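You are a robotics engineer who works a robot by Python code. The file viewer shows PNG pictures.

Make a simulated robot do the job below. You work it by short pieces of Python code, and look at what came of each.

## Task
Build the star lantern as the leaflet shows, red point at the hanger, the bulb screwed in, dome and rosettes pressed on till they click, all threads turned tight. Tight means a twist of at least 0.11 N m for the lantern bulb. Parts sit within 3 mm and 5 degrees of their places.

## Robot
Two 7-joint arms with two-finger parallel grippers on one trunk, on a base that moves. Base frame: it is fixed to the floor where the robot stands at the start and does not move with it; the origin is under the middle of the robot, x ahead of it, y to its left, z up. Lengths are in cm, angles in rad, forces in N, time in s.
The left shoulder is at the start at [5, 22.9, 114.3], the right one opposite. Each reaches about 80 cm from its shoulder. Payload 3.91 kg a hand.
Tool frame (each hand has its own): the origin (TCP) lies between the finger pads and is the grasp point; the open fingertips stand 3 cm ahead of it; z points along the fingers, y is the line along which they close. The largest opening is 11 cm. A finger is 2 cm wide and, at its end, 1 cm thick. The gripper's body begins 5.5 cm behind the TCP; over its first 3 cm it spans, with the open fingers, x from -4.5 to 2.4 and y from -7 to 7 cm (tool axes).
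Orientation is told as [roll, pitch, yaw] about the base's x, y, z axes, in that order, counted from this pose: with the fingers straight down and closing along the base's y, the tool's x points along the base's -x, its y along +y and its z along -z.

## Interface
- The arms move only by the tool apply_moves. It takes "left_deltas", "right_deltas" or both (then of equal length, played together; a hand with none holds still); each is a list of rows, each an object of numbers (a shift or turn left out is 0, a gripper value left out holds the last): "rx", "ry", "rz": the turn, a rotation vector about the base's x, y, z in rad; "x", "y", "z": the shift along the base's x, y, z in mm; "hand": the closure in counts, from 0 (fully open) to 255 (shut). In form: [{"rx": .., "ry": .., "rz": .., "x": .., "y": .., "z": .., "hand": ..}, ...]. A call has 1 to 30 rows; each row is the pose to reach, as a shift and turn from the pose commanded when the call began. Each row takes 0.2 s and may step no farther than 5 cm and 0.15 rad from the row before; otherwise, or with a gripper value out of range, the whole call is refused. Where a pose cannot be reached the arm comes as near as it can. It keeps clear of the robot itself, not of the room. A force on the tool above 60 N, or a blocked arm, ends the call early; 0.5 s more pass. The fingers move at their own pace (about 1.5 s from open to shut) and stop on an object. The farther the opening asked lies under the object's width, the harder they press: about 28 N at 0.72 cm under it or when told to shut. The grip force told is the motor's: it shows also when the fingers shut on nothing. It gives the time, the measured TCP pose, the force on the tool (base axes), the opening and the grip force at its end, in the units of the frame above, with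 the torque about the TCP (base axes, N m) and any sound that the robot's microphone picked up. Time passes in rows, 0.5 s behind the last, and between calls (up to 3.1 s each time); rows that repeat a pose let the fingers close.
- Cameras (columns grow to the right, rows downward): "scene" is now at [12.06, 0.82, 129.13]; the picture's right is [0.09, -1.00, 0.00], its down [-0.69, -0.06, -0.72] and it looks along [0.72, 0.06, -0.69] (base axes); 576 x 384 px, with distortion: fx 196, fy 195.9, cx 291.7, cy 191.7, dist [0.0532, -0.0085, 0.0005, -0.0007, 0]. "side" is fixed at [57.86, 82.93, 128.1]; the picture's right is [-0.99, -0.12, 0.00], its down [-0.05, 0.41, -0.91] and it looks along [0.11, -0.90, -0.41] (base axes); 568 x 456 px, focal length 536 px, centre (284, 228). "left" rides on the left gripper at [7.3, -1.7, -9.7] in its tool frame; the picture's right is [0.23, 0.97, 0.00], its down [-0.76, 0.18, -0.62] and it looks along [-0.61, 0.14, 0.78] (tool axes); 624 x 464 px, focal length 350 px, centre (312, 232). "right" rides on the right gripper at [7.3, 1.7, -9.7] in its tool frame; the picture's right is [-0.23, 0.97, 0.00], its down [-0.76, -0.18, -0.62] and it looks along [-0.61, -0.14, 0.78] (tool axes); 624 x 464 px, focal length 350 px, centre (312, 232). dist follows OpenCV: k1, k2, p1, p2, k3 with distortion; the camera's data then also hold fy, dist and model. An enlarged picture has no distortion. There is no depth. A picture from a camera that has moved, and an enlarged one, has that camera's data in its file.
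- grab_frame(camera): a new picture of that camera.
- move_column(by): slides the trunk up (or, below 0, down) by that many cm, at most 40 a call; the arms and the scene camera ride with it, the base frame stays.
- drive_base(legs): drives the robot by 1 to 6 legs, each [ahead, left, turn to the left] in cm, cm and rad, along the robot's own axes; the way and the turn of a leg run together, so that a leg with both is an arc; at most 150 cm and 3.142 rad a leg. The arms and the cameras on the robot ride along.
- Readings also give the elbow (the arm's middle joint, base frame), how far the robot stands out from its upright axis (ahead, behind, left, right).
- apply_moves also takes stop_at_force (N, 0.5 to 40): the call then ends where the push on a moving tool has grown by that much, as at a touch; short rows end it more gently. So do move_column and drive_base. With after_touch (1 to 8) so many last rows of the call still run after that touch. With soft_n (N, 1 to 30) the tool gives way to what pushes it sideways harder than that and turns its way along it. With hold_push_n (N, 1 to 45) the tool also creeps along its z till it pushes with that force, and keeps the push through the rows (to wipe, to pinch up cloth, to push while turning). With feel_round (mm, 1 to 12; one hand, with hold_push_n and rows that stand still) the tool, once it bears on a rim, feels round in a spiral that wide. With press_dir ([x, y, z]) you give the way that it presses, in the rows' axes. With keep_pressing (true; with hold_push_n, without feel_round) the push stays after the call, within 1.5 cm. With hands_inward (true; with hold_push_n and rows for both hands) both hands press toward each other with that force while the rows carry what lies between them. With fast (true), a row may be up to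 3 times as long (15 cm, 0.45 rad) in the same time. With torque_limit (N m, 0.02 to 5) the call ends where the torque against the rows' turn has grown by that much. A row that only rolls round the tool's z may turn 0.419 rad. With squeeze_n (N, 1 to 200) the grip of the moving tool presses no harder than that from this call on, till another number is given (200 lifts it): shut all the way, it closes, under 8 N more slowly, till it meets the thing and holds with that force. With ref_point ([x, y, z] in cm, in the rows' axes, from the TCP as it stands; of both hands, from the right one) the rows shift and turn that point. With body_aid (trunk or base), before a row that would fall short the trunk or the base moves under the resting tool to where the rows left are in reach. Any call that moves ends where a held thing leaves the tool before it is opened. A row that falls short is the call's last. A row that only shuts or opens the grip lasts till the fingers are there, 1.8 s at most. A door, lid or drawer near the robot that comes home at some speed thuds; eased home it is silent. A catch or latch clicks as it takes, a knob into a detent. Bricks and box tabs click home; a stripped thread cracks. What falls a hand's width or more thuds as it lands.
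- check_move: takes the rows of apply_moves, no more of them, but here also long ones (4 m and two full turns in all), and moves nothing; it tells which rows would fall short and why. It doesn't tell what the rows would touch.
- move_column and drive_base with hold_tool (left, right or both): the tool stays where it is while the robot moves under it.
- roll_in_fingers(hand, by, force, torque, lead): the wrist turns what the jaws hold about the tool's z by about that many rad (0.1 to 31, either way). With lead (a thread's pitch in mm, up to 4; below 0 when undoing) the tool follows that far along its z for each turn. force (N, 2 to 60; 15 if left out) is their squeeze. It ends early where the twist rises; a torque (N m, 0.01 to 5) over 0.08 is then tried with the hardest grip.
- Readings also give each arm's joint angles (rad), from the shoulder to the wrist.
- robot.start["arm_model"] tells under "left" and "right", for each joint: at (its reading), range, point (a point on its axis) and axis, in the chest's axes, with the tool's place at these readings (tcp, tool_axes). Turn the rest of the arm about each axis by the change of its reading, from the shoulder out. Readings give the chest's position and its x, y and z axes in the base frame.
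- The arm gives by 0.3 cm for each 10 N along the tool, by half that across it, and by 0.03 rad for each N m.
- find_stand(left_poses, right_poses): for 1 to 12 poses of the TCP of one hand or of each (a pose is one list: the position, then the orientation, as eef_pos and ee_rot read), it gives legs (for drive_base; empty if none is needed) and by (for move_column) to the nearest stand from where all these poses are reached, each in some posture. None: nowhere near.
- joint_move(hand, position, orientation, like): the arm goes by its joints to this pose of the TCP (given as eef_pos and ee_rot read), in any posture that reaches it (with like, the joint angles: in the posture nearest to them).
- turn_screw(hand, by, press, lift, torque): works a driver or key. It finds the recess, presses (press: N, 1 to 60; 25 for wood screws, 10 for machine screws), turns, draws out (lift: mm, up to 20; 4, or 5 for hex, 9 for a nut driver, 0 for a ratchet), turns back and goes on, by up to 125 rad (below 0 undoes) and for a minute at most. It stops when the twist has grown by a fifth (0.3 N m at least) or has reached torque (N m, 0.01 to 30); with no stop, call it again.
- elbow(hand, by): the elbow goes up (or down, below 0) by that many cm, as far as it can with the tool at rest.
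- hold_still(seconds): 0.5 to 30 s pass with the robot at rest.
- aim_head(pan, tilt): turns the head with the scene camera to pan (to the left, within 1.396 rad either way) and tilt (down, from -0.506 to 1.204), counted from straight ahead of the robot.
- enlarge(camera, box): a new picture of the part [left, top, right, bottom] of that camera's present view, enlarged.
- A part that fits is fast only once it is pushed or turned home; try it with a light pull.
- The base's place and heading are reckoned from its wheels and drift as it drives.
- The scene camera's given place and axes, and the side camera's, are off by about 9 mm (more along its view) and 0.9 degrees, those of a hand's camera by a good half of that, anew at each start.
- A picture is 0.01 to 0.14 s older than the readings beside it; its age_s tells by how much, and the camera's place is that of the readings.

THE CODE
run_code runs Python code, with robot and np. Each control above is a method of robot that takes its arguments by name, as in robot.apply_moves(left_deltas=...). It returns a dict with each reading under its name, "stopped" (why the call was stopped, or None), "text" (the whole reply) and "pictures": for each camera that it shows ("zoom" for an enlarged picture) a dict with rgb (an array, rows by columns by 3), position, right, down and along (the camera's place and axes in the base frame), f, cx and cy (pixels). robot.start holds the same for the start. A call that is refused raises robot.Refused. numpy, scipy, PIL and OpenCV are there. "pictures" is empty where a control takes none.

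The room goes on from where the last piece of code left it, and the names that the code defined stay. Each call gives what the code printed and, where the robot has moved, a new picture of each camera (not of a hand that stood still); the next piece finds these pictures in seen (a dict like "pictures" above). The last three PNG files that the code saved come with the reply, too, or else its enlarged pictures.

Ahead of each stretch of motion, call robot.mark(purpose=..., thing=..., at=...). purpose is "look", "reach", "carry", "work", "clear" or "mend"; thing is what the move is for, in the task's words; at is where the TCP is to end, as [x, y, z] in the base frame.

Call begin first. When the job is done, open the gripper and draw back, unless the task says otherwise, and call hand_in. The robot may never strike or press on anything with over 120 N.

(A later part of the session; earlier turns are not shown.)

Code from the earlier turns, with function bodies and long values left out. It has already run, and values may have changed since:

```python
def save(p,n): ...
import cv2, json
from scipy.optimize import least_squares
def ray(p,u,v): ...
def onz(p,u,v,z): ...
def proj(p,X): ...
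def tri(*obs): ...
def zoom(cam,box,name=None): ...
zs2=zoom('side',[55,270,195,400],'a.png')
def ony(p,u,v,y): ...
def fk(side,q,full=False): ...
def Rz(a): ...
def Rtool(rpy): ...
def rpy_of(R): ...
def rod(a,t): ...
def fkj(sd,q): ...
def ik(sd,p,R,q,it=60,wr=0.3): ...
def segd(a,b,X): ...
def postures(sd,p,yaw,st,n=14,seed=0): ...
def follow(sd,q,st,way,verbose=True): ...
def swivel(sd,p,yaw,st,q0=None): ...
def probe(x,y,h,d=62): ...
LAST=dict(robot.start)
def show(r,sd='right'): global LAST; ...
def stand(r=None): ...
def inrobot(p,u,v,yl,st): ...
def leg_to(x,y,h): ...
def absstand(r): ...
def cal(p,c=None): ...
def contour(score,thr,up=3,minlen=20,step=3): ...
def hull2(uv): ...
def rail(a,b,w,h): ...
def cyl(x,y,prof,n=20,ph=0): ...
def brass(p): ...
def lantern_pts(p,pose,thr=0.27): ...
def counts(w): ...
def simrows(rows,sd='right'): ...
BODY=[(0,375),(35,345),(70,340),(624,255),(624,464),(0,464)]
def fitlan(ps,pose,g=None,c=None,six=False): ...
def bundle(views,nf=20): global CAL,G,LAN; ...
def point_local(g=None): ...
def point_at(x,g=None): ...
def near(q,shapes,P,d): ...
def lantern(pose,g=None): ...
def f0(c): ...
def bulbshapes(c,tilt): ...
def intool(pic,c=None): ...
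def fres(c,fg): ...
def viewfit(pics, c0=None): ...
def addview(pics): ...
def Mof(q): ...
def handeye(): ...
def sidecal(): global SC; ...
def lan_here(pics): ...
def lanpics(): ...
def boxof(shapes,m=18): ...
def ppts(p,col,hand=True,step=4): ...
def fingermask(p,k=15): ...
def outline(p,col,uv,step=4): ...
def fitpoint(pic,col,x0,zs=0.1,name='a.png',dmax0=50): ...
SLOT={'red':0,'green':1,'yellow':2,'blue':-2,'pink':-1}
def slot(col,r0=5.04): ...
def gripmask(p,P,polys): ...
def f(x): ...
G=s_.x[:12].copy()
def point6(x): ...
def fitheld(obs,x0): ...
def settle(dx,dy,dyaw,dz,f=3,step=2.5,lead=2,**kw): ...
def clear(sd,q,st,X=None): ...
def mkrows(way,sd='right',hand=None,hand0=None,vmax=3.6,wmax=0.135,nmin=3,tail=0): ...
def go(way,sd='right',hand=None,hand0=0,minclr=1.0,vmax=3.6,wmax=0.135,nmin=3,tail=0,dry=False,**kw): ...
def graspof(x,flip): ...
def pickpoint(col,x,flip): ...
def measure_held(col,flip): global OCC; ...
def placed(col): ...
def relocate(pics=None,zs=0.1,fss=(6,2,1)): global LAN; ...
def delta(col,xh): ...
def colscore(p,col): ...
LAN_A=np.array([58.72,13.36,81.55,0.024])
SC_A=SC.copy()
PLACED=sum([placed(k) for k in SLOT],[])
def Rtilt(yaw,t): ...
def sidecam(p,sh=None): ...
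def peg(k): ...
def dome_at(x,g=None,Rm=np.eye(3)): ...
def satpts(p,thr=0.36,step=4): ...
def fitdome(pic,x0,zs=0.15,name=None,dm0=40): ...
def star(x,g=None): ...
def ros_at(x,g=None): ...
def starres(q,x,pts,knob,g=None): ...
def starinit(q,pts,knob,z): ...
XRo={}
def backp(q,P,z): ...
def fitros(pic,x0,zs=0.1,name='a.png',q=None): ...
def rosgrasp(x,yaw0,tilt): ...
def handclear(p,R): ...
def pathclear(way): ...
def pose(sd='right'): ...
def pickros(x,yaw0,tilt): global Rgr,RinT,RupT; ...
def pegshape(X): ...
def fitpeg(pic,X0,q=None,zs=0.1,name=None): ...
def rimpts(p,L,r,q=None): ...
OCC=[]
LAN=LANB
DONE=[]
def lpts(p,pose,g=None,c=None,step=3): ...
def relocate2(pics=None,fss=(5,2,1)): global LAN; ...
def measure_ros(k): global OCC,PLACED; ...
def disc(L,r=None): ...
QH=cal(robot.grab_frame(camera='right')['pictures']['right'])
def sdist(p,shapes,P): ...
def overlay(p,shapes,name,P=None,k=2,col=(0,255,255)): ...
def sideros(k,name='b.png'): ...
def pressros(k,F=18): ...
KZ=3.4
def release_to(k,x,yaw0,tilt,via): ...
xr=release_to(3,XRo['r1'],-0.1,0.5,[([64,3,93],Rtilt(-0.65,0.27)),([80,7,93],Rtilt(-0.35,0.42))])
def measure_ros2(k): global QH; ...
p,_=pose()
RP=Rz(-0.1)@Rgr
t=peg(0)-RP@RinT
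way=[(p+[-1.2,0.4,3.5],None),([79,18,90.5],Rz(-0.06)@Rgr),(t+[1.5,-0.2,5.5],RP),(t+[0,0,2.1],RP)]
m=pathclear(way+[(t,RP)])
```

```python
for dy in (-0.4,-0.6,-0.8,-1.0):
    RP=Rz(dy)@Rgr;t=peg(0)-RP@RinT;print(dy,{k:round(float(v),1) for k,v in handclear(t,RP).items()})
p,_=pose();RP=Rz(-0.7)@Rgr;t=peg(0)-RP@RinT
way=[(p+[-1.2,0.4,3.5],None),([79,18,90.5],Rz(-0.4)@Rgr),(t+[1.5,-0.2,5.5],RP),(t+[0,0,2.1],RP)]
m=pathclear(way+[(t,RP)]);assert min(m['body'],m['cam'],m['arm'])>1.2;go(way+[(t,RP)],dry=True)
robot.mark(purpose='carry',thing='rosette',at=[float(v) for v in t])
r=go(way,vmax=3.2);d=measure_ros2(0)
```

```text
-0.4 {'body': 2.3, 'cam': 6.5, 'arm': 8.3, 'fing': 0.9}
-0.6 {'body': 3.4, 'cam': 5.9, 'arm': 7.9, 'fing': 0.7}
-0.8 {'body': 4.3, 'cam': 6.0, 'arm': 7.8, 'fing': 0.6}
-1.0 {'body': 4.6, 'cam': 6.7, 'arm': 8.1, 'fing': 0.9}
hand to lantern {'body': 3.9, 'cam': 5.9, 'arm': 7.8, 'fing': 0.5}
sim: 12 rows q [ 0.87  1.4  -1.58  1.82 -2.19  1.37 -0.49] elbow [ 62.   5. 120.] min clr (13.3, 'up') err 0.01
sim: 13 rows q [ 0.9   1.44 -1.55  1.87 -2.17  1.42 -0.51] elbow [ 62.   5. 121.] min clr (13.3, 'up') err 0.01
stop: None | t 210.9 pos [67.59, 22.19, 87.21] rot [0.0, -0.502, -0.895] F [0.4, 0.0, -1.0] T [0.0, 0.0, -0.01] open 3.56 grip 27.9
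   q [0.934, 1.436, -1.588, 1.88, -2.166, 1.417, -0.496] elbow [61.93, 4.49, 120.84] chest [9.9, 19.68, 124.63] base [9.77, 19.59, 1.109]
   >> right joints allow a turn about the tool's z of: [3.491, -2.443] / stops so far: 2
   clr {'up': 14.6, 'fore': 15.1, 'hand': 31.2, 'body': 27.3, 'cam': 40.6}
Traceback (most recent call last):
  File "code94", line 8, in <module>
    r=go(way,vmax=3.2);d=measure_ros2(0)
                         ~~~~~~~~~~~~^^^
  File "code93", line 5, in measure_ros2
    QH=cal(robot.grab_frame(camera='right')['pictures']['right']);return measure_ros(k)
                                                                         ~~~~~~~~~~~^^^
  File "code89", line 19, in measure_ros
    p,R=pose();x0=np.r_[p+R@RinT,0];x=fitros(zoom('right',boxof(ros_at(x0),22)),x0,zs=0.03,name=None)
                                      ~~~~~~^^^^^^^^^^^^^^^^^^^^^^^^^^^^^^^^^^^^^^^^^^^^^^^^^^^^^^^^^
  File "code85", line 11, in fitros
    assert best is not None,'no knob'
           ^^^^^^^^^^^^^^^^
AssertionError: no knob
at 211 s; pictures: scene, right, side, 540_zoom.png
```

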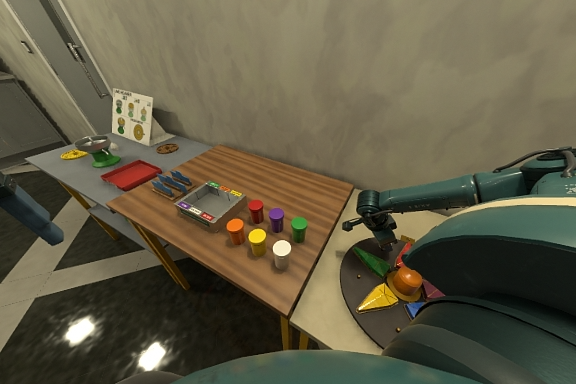

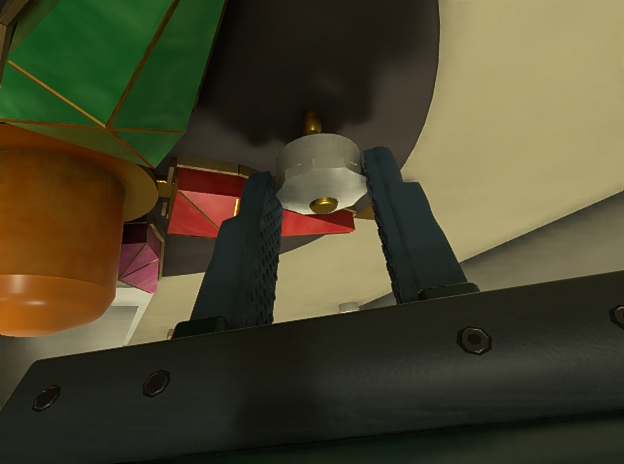

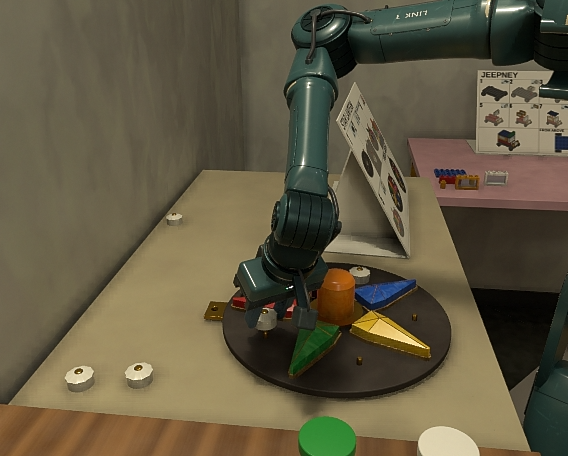

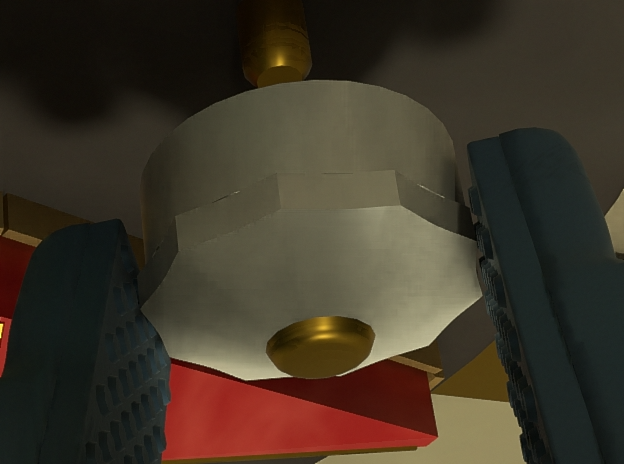

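```python
def measure_ros(k):
    global OCC,PLACED
    p,R=pose();x=np.r_[p+R@RinT,rpy_of(R)[2]]
    try: print('check in tool',R.T@(fitros(zoom('right',boxof(ros_at(x),22)),x,zs=0.03,name=None)[:3]-p),RinT)
    except AssertionError: pass
    PLACED=sum([placed(c_) for c_ in SLOT],[]);f_=robot.grab_frame(camera='right')['pictures']['right'];q=cal(f_)
    OCC=PLACED+dome_at(LAN[:3]+[0,0,0.45])+ros_at(x)+sum([ros_at(np.r_[peg(j),0]) for j in DONE],[])
    relocate2();X=peg(k);overlay(q,lantern(LAN)+ros_at(x)+[v[None]+np.array([[0,0,0],[.02,0,0],[0,.02,0]]) for v in disc(LAN)[0]],'c.png',k=1)
    pic=zoom('right',boxof(ros_at(x)+pegshape(X),14));overlay(cal(pic),ros_at(x)+pegshape(X),'a.png')
    s_=robot.grab_frame(camera='side')['pictures']['side'];u,v=proj(sidecam(s_),X+[0,0,2])[0];sp=zoom('side',[u-47,v-38,u+48,v+38])
    a=LAN_A[3]+np.pi/5+k*2*np.pi/5;XA=LAN_A[:3]+G[9]*np.array([np.cos(a),np.sin(a),0]);overlay(sidecam(sp,X-XA),ros_at(x)[::2]+pegshape(X),'b.png')
    d=X-x[:3];print('move',d);return d
d=measure_ros2(0)
```

```text
LAN [58.644 13.944 81.475  0.026] fit 0.37 [169, 63] [24, 30]
move [-0.07   0.095 -2.391]
at 211 s; pictures: c.png, a.png, b.png
```

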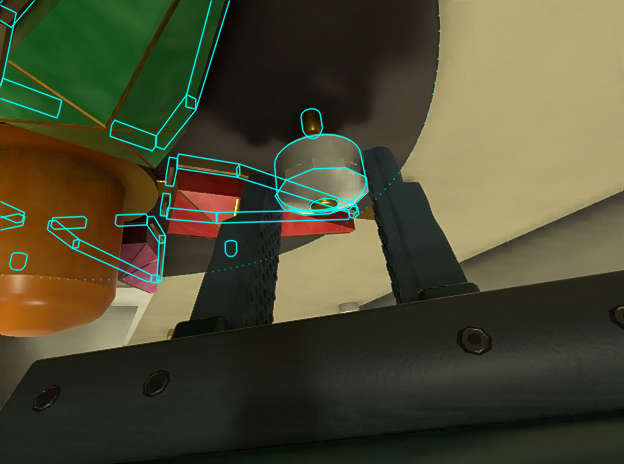

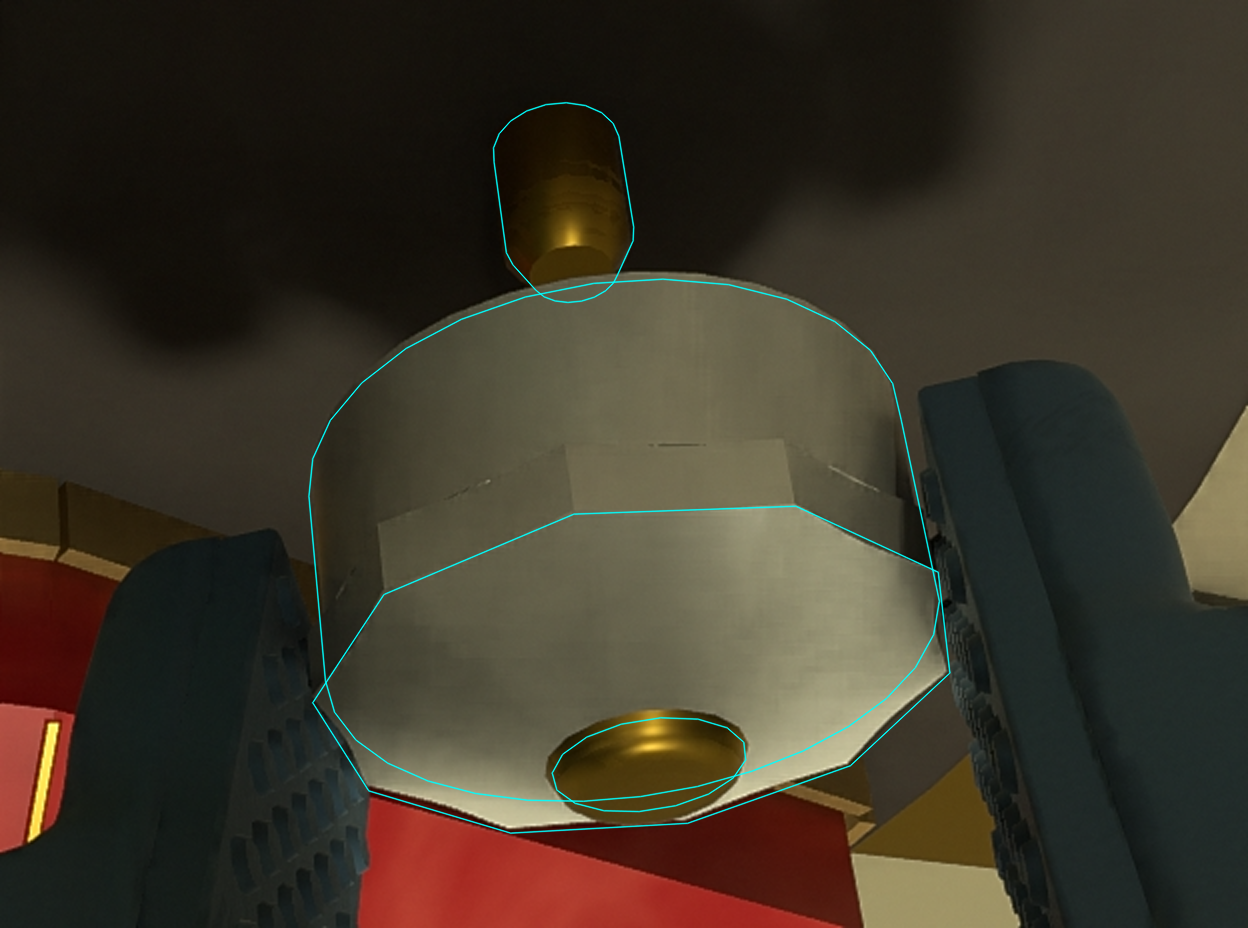

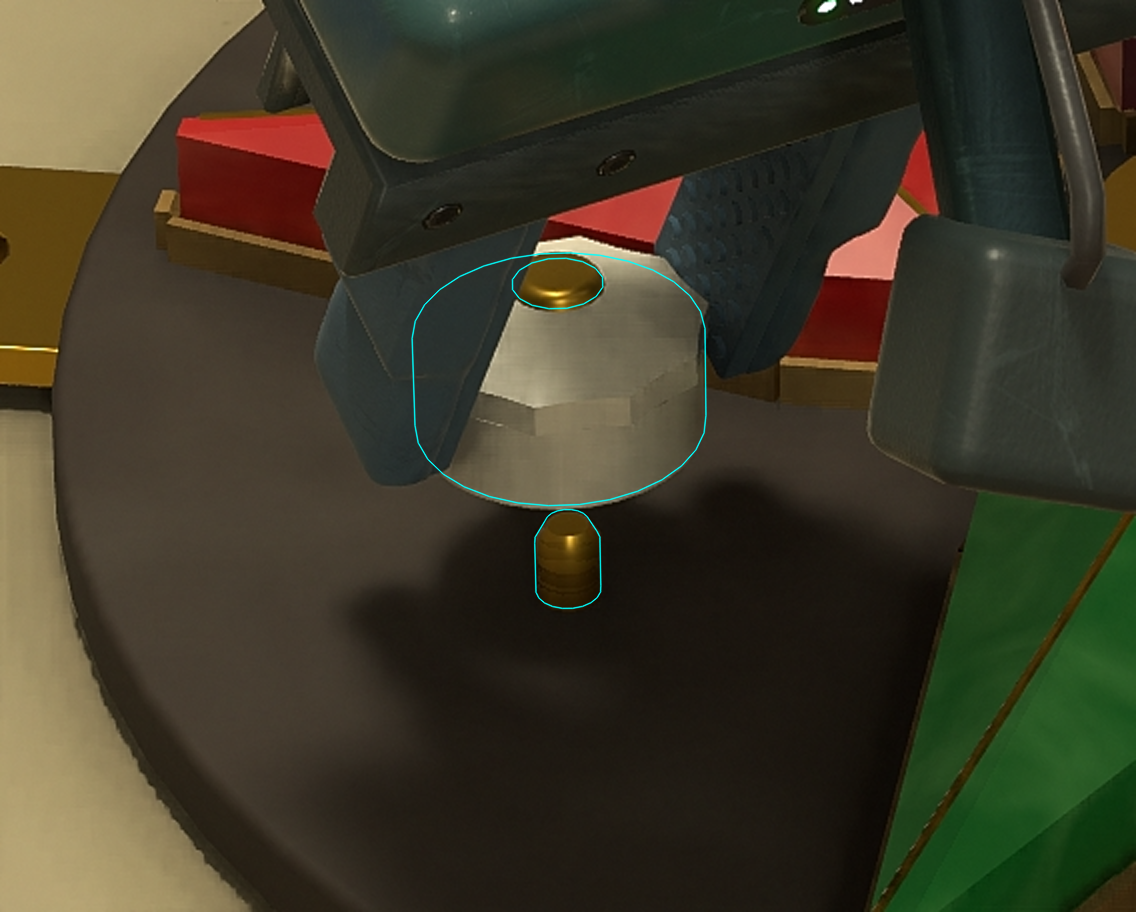

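```python
def seat(k,d):
    r=settle(d[0],d[1],0,-d[2]+0.25,f=3,step=2.4);sideros(k);p,R=pose();h=(p+R@RinT-peg(k))[2]
    if h<0.42: print('pressed:',pressros(k))
    else: print('still high',h)
seat(0,d)
```

```text
stop: stopped in row 12 (right hand): the force on the tool changed by as much as was asked; the commanded pose now lies on the row's line, as far along as the tool got | t 213.7 pos [67.6, 22.22, 85.05] rot [0.0, -0.5, -0.895] F [-1.3, 0.5, 0.9] T [0.0, 0.02, 0.0] open 3.56 grip 27.6
   q [0.897, 1.393, -1.602, 1.827, -2.187, 1.374, -0.478] elbow [62.05, 5.51, 119.87] chest [9.88, 19.68, 124.62] base [9.77, 19.59, 1.109]
   >> right joints allow a turn about the tool's z of: [3.491, -2.443] / stops so far: 2 / stopped in row 12 (right hand): the force on the tool changed by as much as was asked; the commanded pose now lies on the row's line, as far along as the tool got
rosette bottom over peg foot [0.044 0.013 0.373]
stop: None | t 214.9 pos [67.55, 22.22, 84.9] rot [0.0, -0.507, -0.896] F [-2.6, -0.7, 17.1] T [-0.24, 0.08, -0.03] open 3.56 grip 28.1
   q [0.892, 1.384, -1.602, 1.817, -2.19, 1.375, -0.475] elbow [61.91, 5.75, 119.58] chest [9.59, 19.67, 124.64] base [9.77, 19.59, 1.109]
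   >> right joints allow a turn about the tool's z of: [3.491, -2.443] / heard: snap / stops so far: 2
rosette bottom over peg foot [ 0.01  -0.098  0.023]
stop: None | t 216.0 pos [67.57, 22.21, 84.91] rot [-0.001, -0.503, -0.898] F [-2.9, 0.2, 6.3] T [-0.08, 0.0, -0.04] open 3.56 grip 28.3
   q [0.892, 1.389, -1.6, 1.822, -2.189, 1.374, -0.476] elbow [61.9, 5.36, 119.73] chest [9.72, 19.57, 124.67] base [9.77, 19.59, 1.109]
   >> right joints allow a turn about the tool's z of: [3.491, -2.443] / stops so far: 2
rosette bottom over peg foot [ 0.067 -0.057  0.163]
pressed: True
at 216 s; pictures: scene, right, side, a.png, b.png
```

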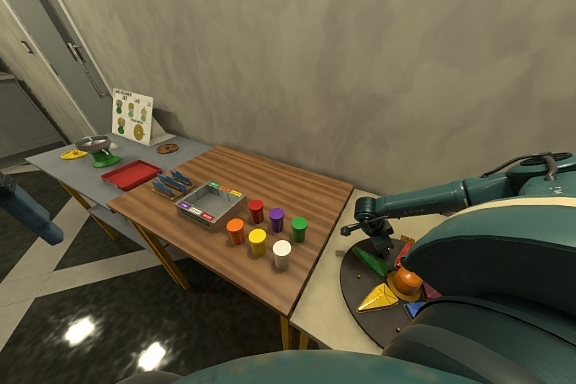

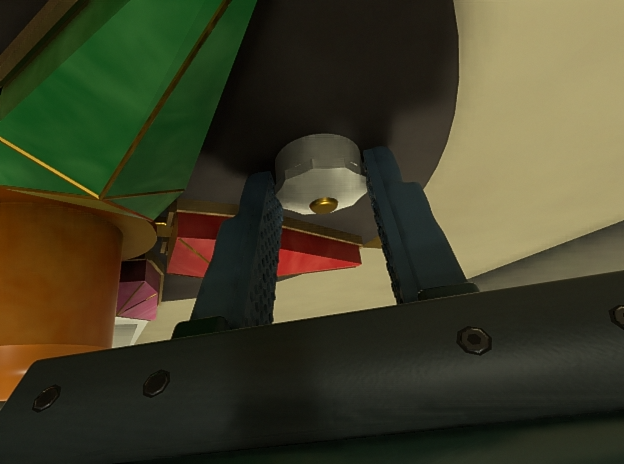

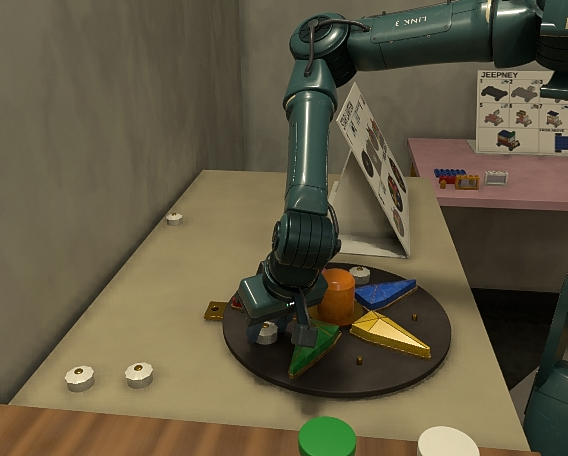

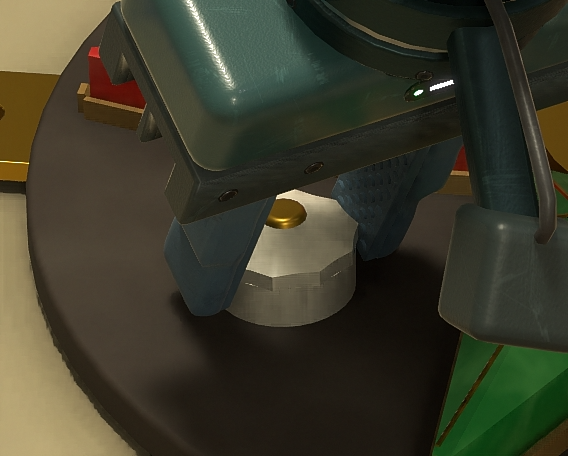

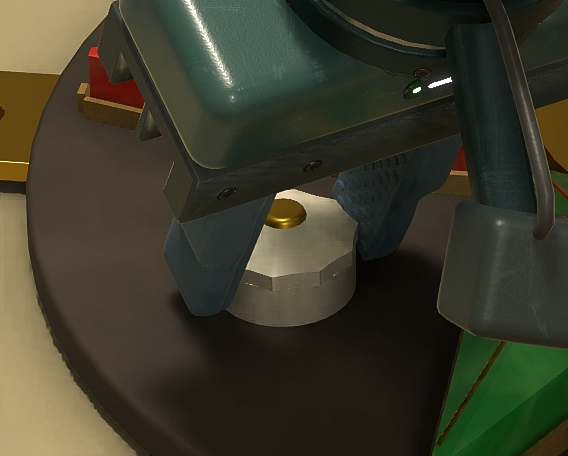

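```python
def finishpull(kz):
    f_=LAST['right_contact_force'][2]
    if f_>-1.5:
        z=(f_+2.8)/kz;show(robot.apply_moves(right_deltas=[dict(z=z*0.6),dict(z=z),dict(z=z),dict(z=z)]))
    return LAST['right_contact_force'][2]<-1.3
ok=finishpull(2.0);print(ok)
if ok: xr=release_to(0,XRo['r4'],-0.3,0.0,[([76,27,90.5],Rtilt(-0.6,0.25))])
```

```text
stop: None | t 216.9 pos [67.8, 22.3, 84.96] rot [-0.001, -0.499, -0.898] F [-1.8, -0.9, -7.6] T [0.1, -0.01, -0.08] open 3.56 grip 27.3
   q [0.894, 1.395, -1.599, 1.827, -2.187, 1.372, -0.478] elbow [62.01, 5.54, 119.79] chest [9.83, 19.53, 124.62] base [9.77, 19.59, 1.109]
   >> right joints allow a turn about the tool's z of: [3.491, -2.443] / stops so far: 2
True
[83.789 31.31  83.5  ] -0.3333864865907226
hand to lantern {'body': 4.3, 'cam': 6.5, 'arm': 8.5, 'fing': 0.6}
sim: 10 rows q [ 0.98  1.05 -1.42  0.7  -1.47  1.12 -2.09] elbow [ 62.  15. 115.] min clr (14.4, 'up') err 0.01
stop: None | t 217.8 pos [67.77, 22.26, 85.04] rot [0.001, -0.499, -0.898] F [0.4, -0.4, -0.7] T [0.0, -0.01, -0.03] open 4.76 grip 0.0
   q [0.892, 1.395, -1.597, 1.824, -2.187, 1.368, -0.48] elbow [62.01, 5.54, 119.79] chest [9.79, 19.53, 124.63] base [9.77, 19.59, 1.109]
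   >> right joints allow a turn about the tool's z of: [3.491, -2.443] / stops so far: 2
sim: 9 rows q [ 1.05  1.15 -1.41  0.86 -1.51  1.2  -2.02] elbow [ 63.  13. 118.] min clr (14.4, 'up') err 0.01
stop: None | t 220.1 pos [83.74, 31.41, 87.77] rot [0.0, 0.003, -0.336] F [0.8, -0.3, 0.6] T [0.02, -0.01, -0.01] open 5.96 grip 0.1
   q [1.023, 1.147, -1.356, 0.864, -1.548, 1.211, -2.012] elbow [62.84, 13.07, 117.35] chest [9.77, 19.52, 124.59] base [9.77, 19.59, 1.109]
   >> right joints allow a turn about the tool's z of: [4.887, -0.873] / stops so far: 2
   clr {'up': 19.1, 'fore': 19.6, 'hand': 42.2, 'body': 38.7, 'cam': 46.4}
rosette [83.66  31.276 80.347  0.3  ] fit 0.47 160
at 220 s; pictures: scene, right, side, a.png, b.png
```

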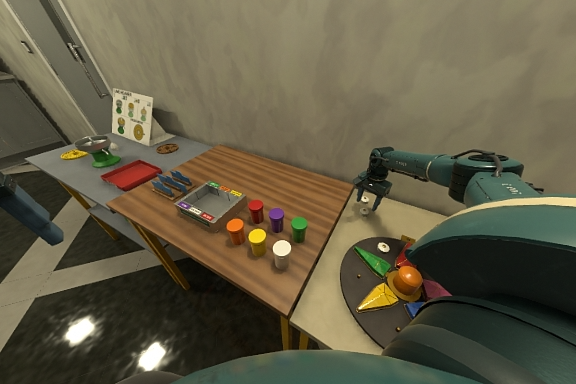

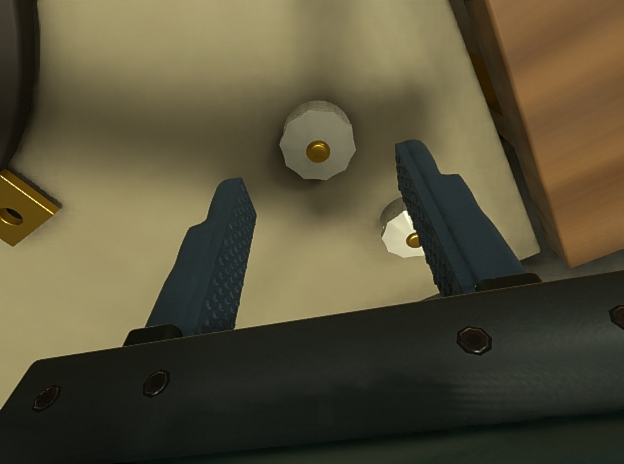

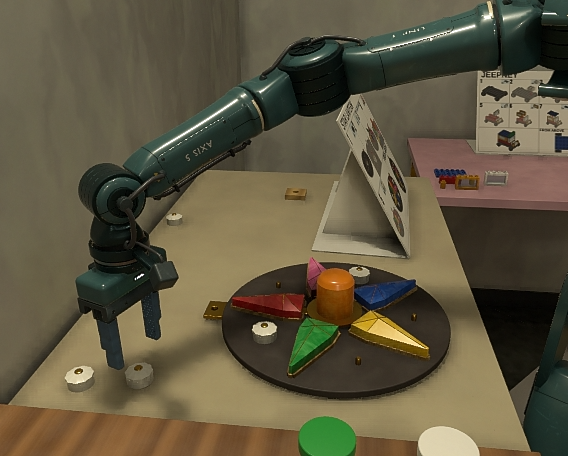

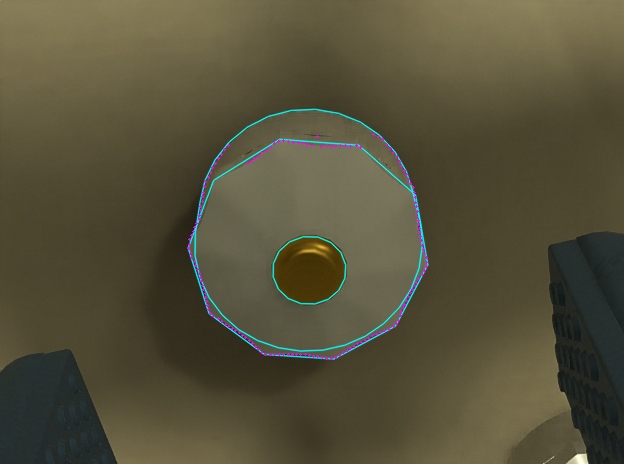

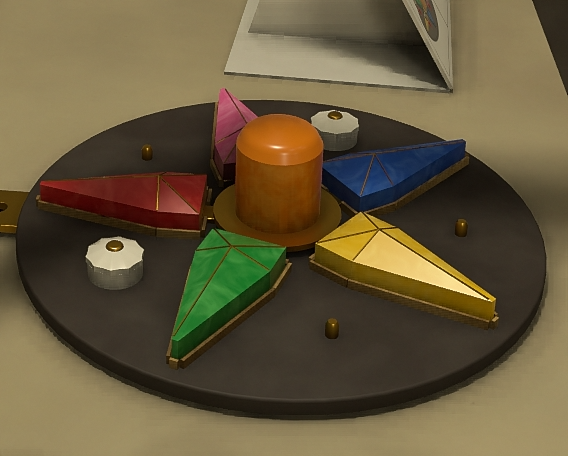

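```python
LAN_A[0]+=0.16;LAN[:2]=[58.85,13.85]
qn=cal(robot.grab_frame(camera='right')['pictures']['right']);XRo['r3']=starinit(qn,[(381,229),(389,218),(381,243),(390,253),(407,258)],(414,241),80.2);print(XRo['r3'])
try: print(fitros(zs2,np.r_[91.1,33.0,80.0,0],q=sidecam(zs2),name=None))
except AssertionError as e: print(e)
def pressros(k,F=18):
    p,_=pose();robot.mark(purpose='work',thing='rosette',at=[float(p[0]),float(p[1]),float(p[2]-0.15)])
    r=show(robot.apply_moves(right_deltas=[{} for _ in range(5)],hold_push_n=F,press_dir=[0,0,-1]));sideros(k,'a.png')
    if 'snap' not in r['text'] and 'click' not in r['text']: return False
    r=show(robot.apply_moves(right_deltas=[dict(z=z) for z in (2.5,4.5,5.3,6,6.6,7.2,7.8,8.4,9,9.6,10.2,10.8)],stop_at_force=float(r['right_contact_force'][2]+2.5)));sideros(k,'b.png');return r['stopped'] is not None
pickros(np.r_[xr[:2]+[0.06,-0.02],80.2,xr[3]],-0.3,0.0)
p,_=pose();RP=Rz(-0.3)@Rgr;t=peg(1)-RP@RinT
way=[(p+[-1,-0.2,4],None),([68,29,91],Rz(-0.17)@Rgr),(t+[1.8,0.4,5.5],RP),(t+[0,0,2.1],RP)]
m=pathclear(way+[(t,RP)]);assert min(m['body'],m['cam'],m['arm'])>1.2;go(way+[(t,RP)],dry=True)
robot.mark(purpose='carry',thing='rosette',at=[float(v) for v in t])
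r=go(way,vmax=3.2);d=measure_ros2(1)
```

```text
[91.281 32.958 80.2    0.091]
rosette [91.189 33.118 80.045 -0.097] fit 0.32 160
[91.189 33.118 80.045 -0.097]
sim: 7 rows q [ 0.96  1.05 -1.36  0.72 -1.52  1.13 -2.08] elbow [ 62.  15. 115.] min clr (19.2, 'up') err 0.01
stop: None | t 222.3 pos [83.77, 31.27, 83.7] rot [0.0, 0.002, -0.326] F [-0.6, 0.1, 0.5] T [0.01, -0.01, 0.01] open 5.68 grip 0.0
   q [0.953, 1.063, -1.353, 0.731, -1.517, 1.136, -2.086] elbow [61.99, 14.45, 115.47] chest [9.78, 19.52, 124.59] base [9.77, 19.59, 1.109]
   >> right joints allow a turn about the tool's z of: [5.061, -0.873] / stops so far: 2
   clr {'up': 19.9, 'fore': 20.4, 'hand': 42.2, 'body': 38.1, 'cam': 46.2}
rosette [83.774 31.335 80.116  0.296] fit 0.52 160
rest [-0.062  2.573 -2.421]
stop: None | t 223.0 pos [83.73, 31.56, 83.56] rot [-0.001, 0.002, -0.325] F [-0.8, 0.4, 0.2] T [-0.01, 0.01, 0.04] open 3.55 grip 27.8
   q [0.955, 1.052, -1.353, 0.717, -1.517, 1.136, -2.089] elbow [61.88, 14.89, 114.8] chest [9.78, 19.52, 124.58] base [9.77, 19.59, 1.109]
   >> right joints allow a turn about the tool's z of: [5.061, -0.873] / stops so far: 2
rosette [83.719 31.394 80.194  0.299] fit 0.78 159
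in tool [0.035 0.013 3.391]
hand to lantern {'body': 3.8, 'cam': 13.2, 'arm': 13.4, 'fing': 0.7}
sim: 12 rows q [ 0.79  1.51 -1.58  2.15 -2.11  0.96 -0.6 ] elbow [ 61.   2. 122.] min clr (13.7, 'up') err 0.01
sim: 13 rows q [ 0.81  1.56 -1.55  2.2  -2.07  1.   -0.62] elbow [ 61.   2. 123.] min clr (14.1, 'up') err 0.01
stop: None | t 226.1 pos [54.55, 25.4, 86.79] rot [-0.005, 0.003, -0.624] F [0.7, -0.3, -0.5] T [0.01, -0.02, 0.03] open 3.55 grip 27.7
   q [0.752, 1.557, -1.501, 2.197, -2.073, 0.997, -0.62] elbow [60.87, 1.86, 122.78] chest [9.78, 19.52, 124.59] base [9.77, 19.59, 1.109]
   >> right joints allow a turn about the tool's z of: [3.491, -2.269] / stops so far: 2
   clr {'up': 14.1, 'fore': 14.5, 'hand': 29.8, 'body': 25.7, 'cam': 38.7}
rosette [54.682 25.302 83.481 -0.001] fit 0.78 154
check in tool [0.038 0.019 3.384] [0.035 0.013 3.391]
LAN [58.602 13.818 81.907  0.025] fit 0.23 [137, 0] [0, 19]
move [-0.125  0.008 -1.567]
at 226 s; pictures: scene, right, side, c.png, a.png, b.png
```

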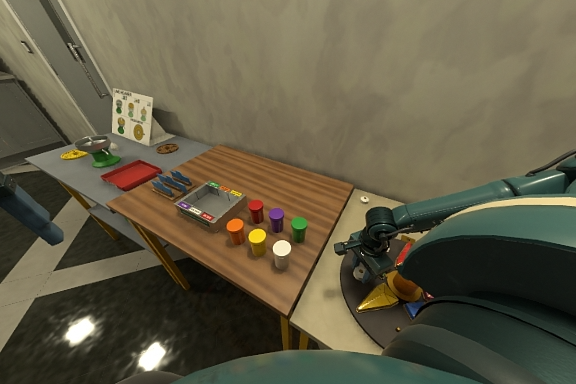

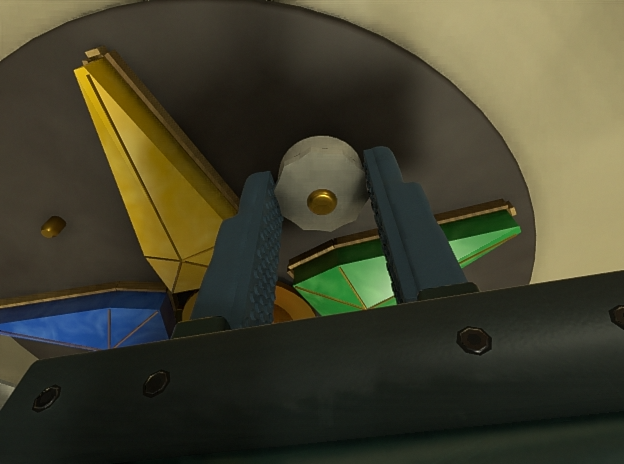

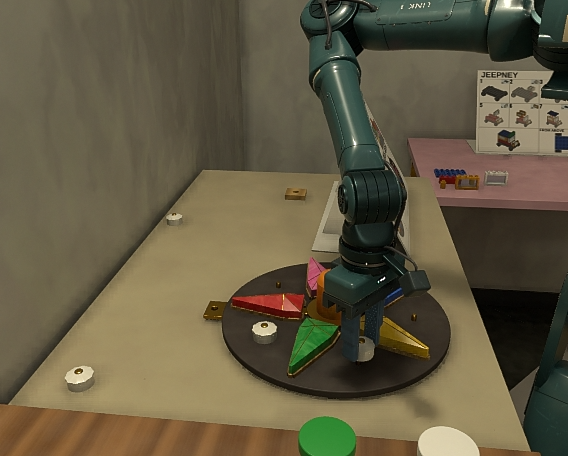

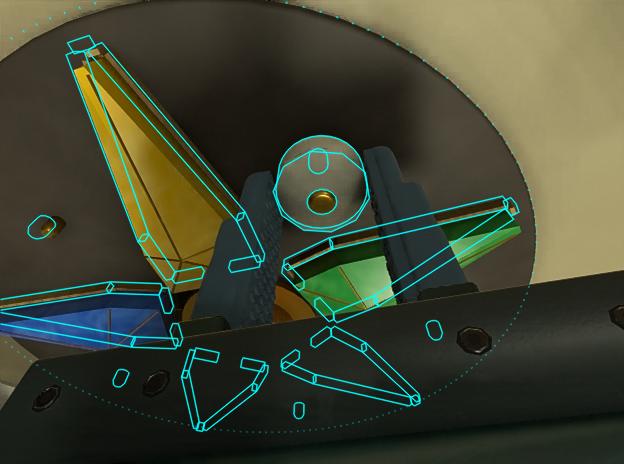

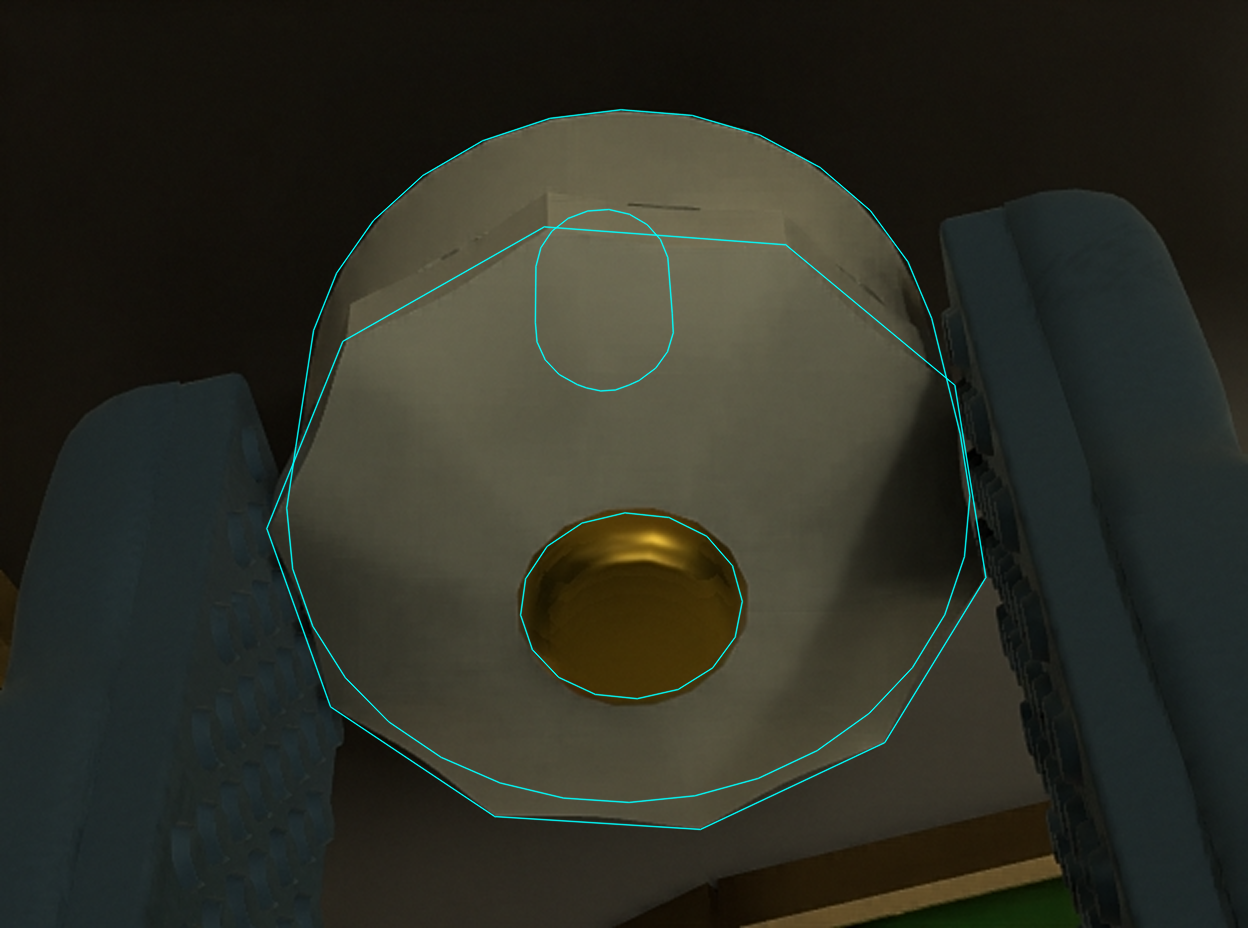

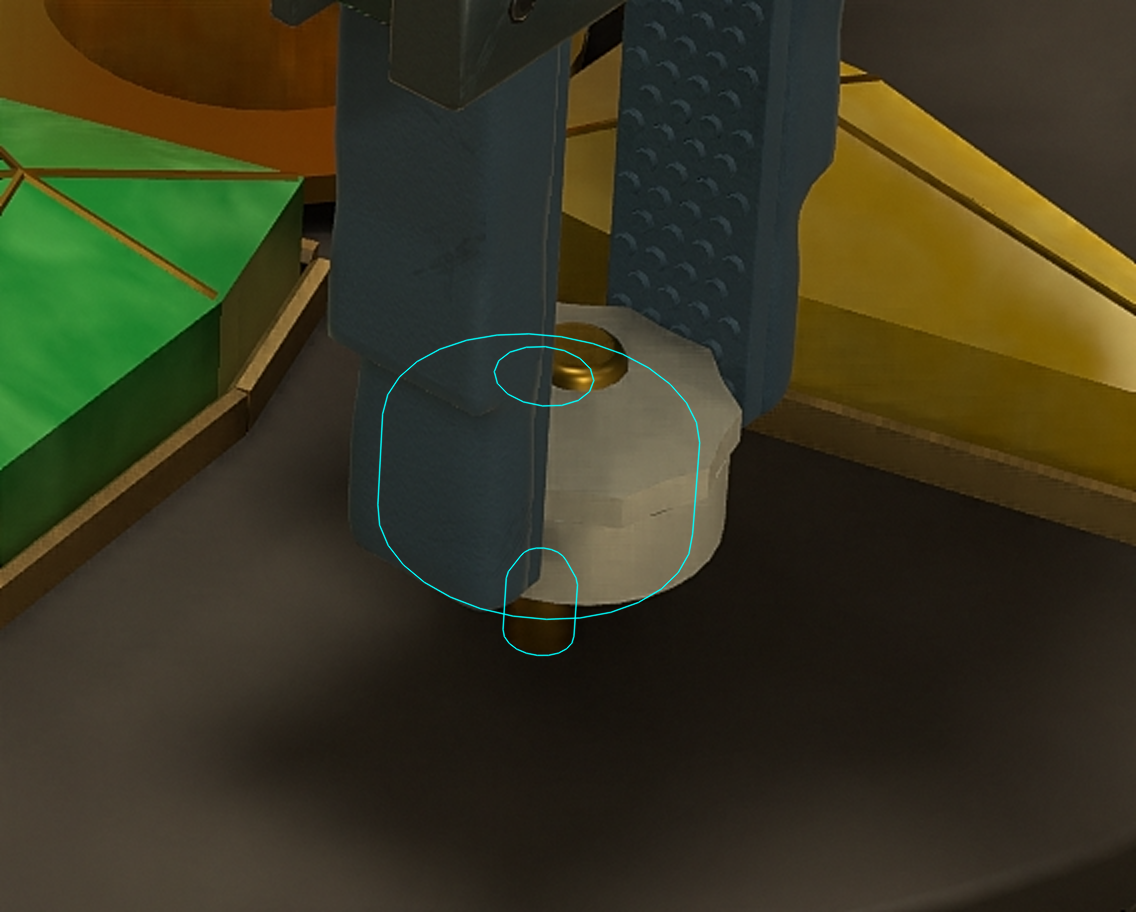

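```python
def lpts0(p,pose,g=None,c=None,step=3):
    a=brass(p);sc=(a[...,0]-a[...,2])/(a[...,0]+a[...,2]+10);q=cal(p,c);h,w=sc.shape
    P=contour(sc,0.25,step=step);X=backp(q,P,pose[2]);rr=np.hypot(*(X[:,:2]-pose[:2]).T);fing=cv2.dilate((sc<0.0).astype(np.uint8),np.ones((9,9)))>0
    P=P[(rr>4.5)&(rr<16.7)&~fing[P[:,1].astype(int),P[:,0].astype(int)]];return P[gripmask(p,P,[BODY])]
def tipof(col,L): 
    a=L[3]+SLOT[col]*2*np.pi/5;return L[:3]+[16.44*np.cos(a),16.44*np.sin(a),0.45]
def pegtop(k,L):
    a=L[3]+np.pi/5+k*2*np.pi/5;return L[:3]+[G[9]*np.cos(a),G[9]*np.sin(a),0.98]
s_=least_squares(lambda L:(proj(QH,np.array([tipof('yellow',L),tipof('green',L),pegtop(2,L)]))-[(92,53),(513,212),(47,232)]).ravel(),LAN);print(s_.x,s_.fun);LAN=s_.x.copy()
# the lantern in the side camera now
SLn=zoom('side',[215,235,460,400]);Sa=zoom('side',[225,270,320,346]);Sb_=zoom('side',[370,290,465,366]);Sc_=zoom('side',[310,320,405,396])
def sidepegs(lst):
    global LAN_A
    A=[];B=[]
    for k,sp in lst:
        X0=pegtop(k,LAN_A)-[0,0,0.98];A.append(k);B.append(fitpeg(sp,X0,q=cal(sp,SC_A),zs=0.01))
    s_=least_squares(lambda x:np.concatenate([(pegtop(k,np.r_[x[:2],LAN_A[2],x[2]])[:2]-b[:2])*[1,0.4] for k,b in zip(A,B)]),LAN_A[[0,1,3]]);LAN_A=np.r_[s_.x[:2],LAN_A[2],s_.x[2]];print('LAN_A',LAN_A,s_.fun)
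sidepegs([(4,Sa),(2,Sb_),(1,Sc_)])
d=measure_ros2(1)
```

```text
[58.941 13.735 81.614  0.021] [ 1.693 -0.866 -0.746 -1.138 -1.545  2.327]
peg [68.933  6.445 81.55 ] fit 0.25 56
peg [46.792 13.039 81.55 ] fit 0.24 62
peg [54.909 24.85  81.55 ] fit 0.39 43
LAN_A [58.941 13.35  81.55   0.023] [ 0.021 -0.01  -0.025  0.013  0.004 -0.003]
rosette [54.68  25.305 83.485 -0.001] fit 0.86 151
check in tool [0.042 0.02  3.38 ] [0.035 0.013 3.391]
LAN [58.972 13.79  81.597  0.02 ] fit 0.29 [267, 112] [0, 18]
move [ 0.292 -0.004 -1.877]
at 226 s; pictures: c.png, a.png, b.png
```

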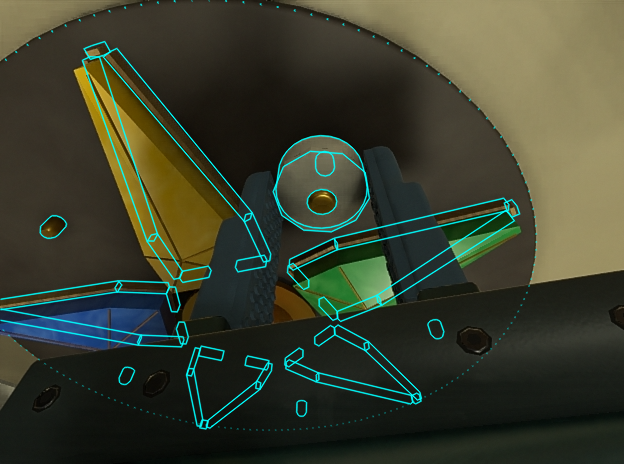

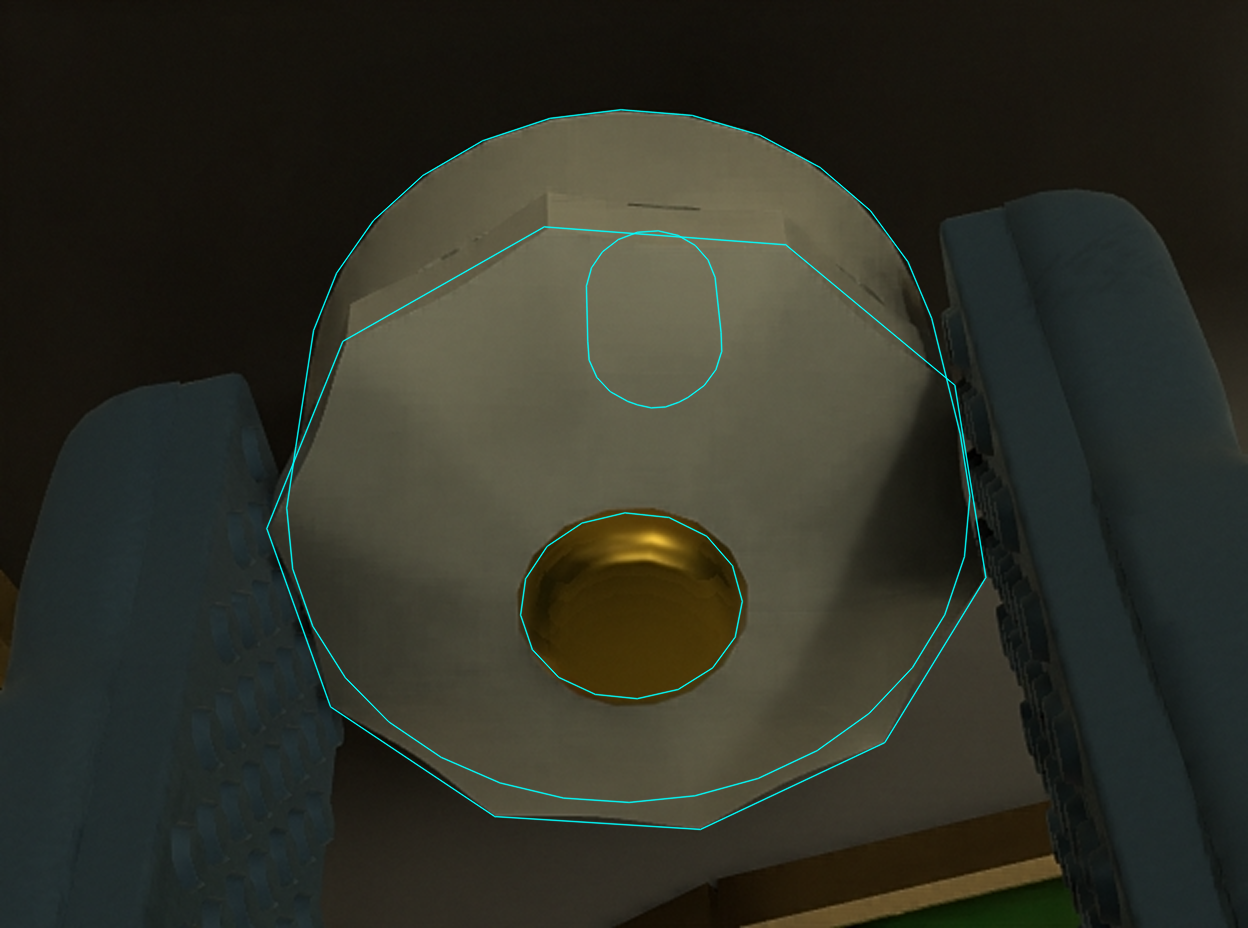

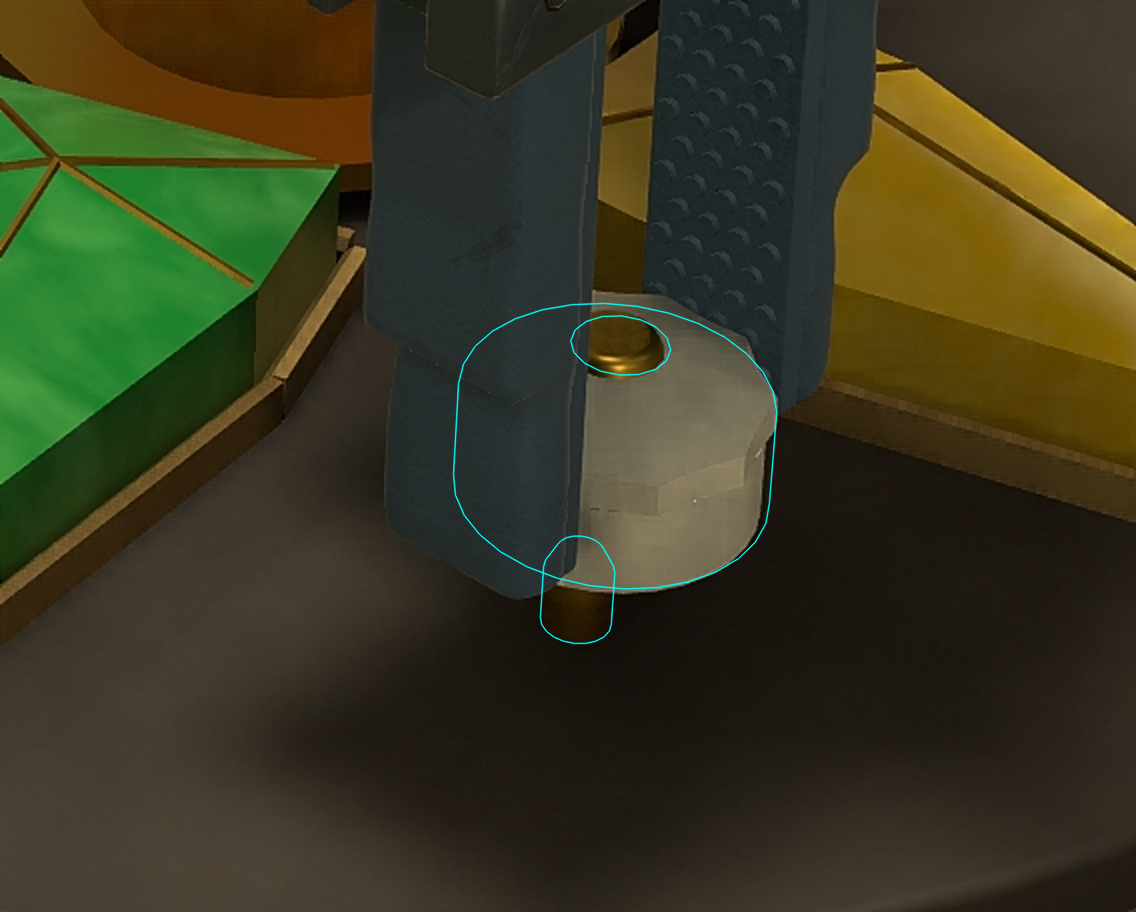

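```python
seat(1,np.array([0.24,0.0,-1.9]))
```

```text
stop: stopped in row 7 (right hand): the force on the tool changed by as much as was asked; the commanded pose now lies on the row's line, as far along as the tool got | t 227.9 pos [54.87, 25.38, 85.73] rot [-0.008, 0.001, -0.625] F [-1.1, -0.2, 0.7] T [-0.04, 0.06, 0.0] open 3.55 grip 28.2
   q [0.737, 1.534, -1.506, 2.162, -2.082, 0.976, -0.625] elbow [61.08, 1.99, 122.17] chest [9.77, 19.52, 124.59] base [9.77, 19.59, 1.109]
   >> right joints allow a turn about the tool's z of: [3.491, -2.269] / stops so far: 2 / stopped in row 7 (right hand): the force on the tool changed by as much as was asked; the commanded pose now lies on the row's line, as far along as the tool got
rosette bottom over peg foot [-0.094  0.031  0.701]
still high 0.7010157311283791
at 228 s; pictures: scene, right, side, b.png
```

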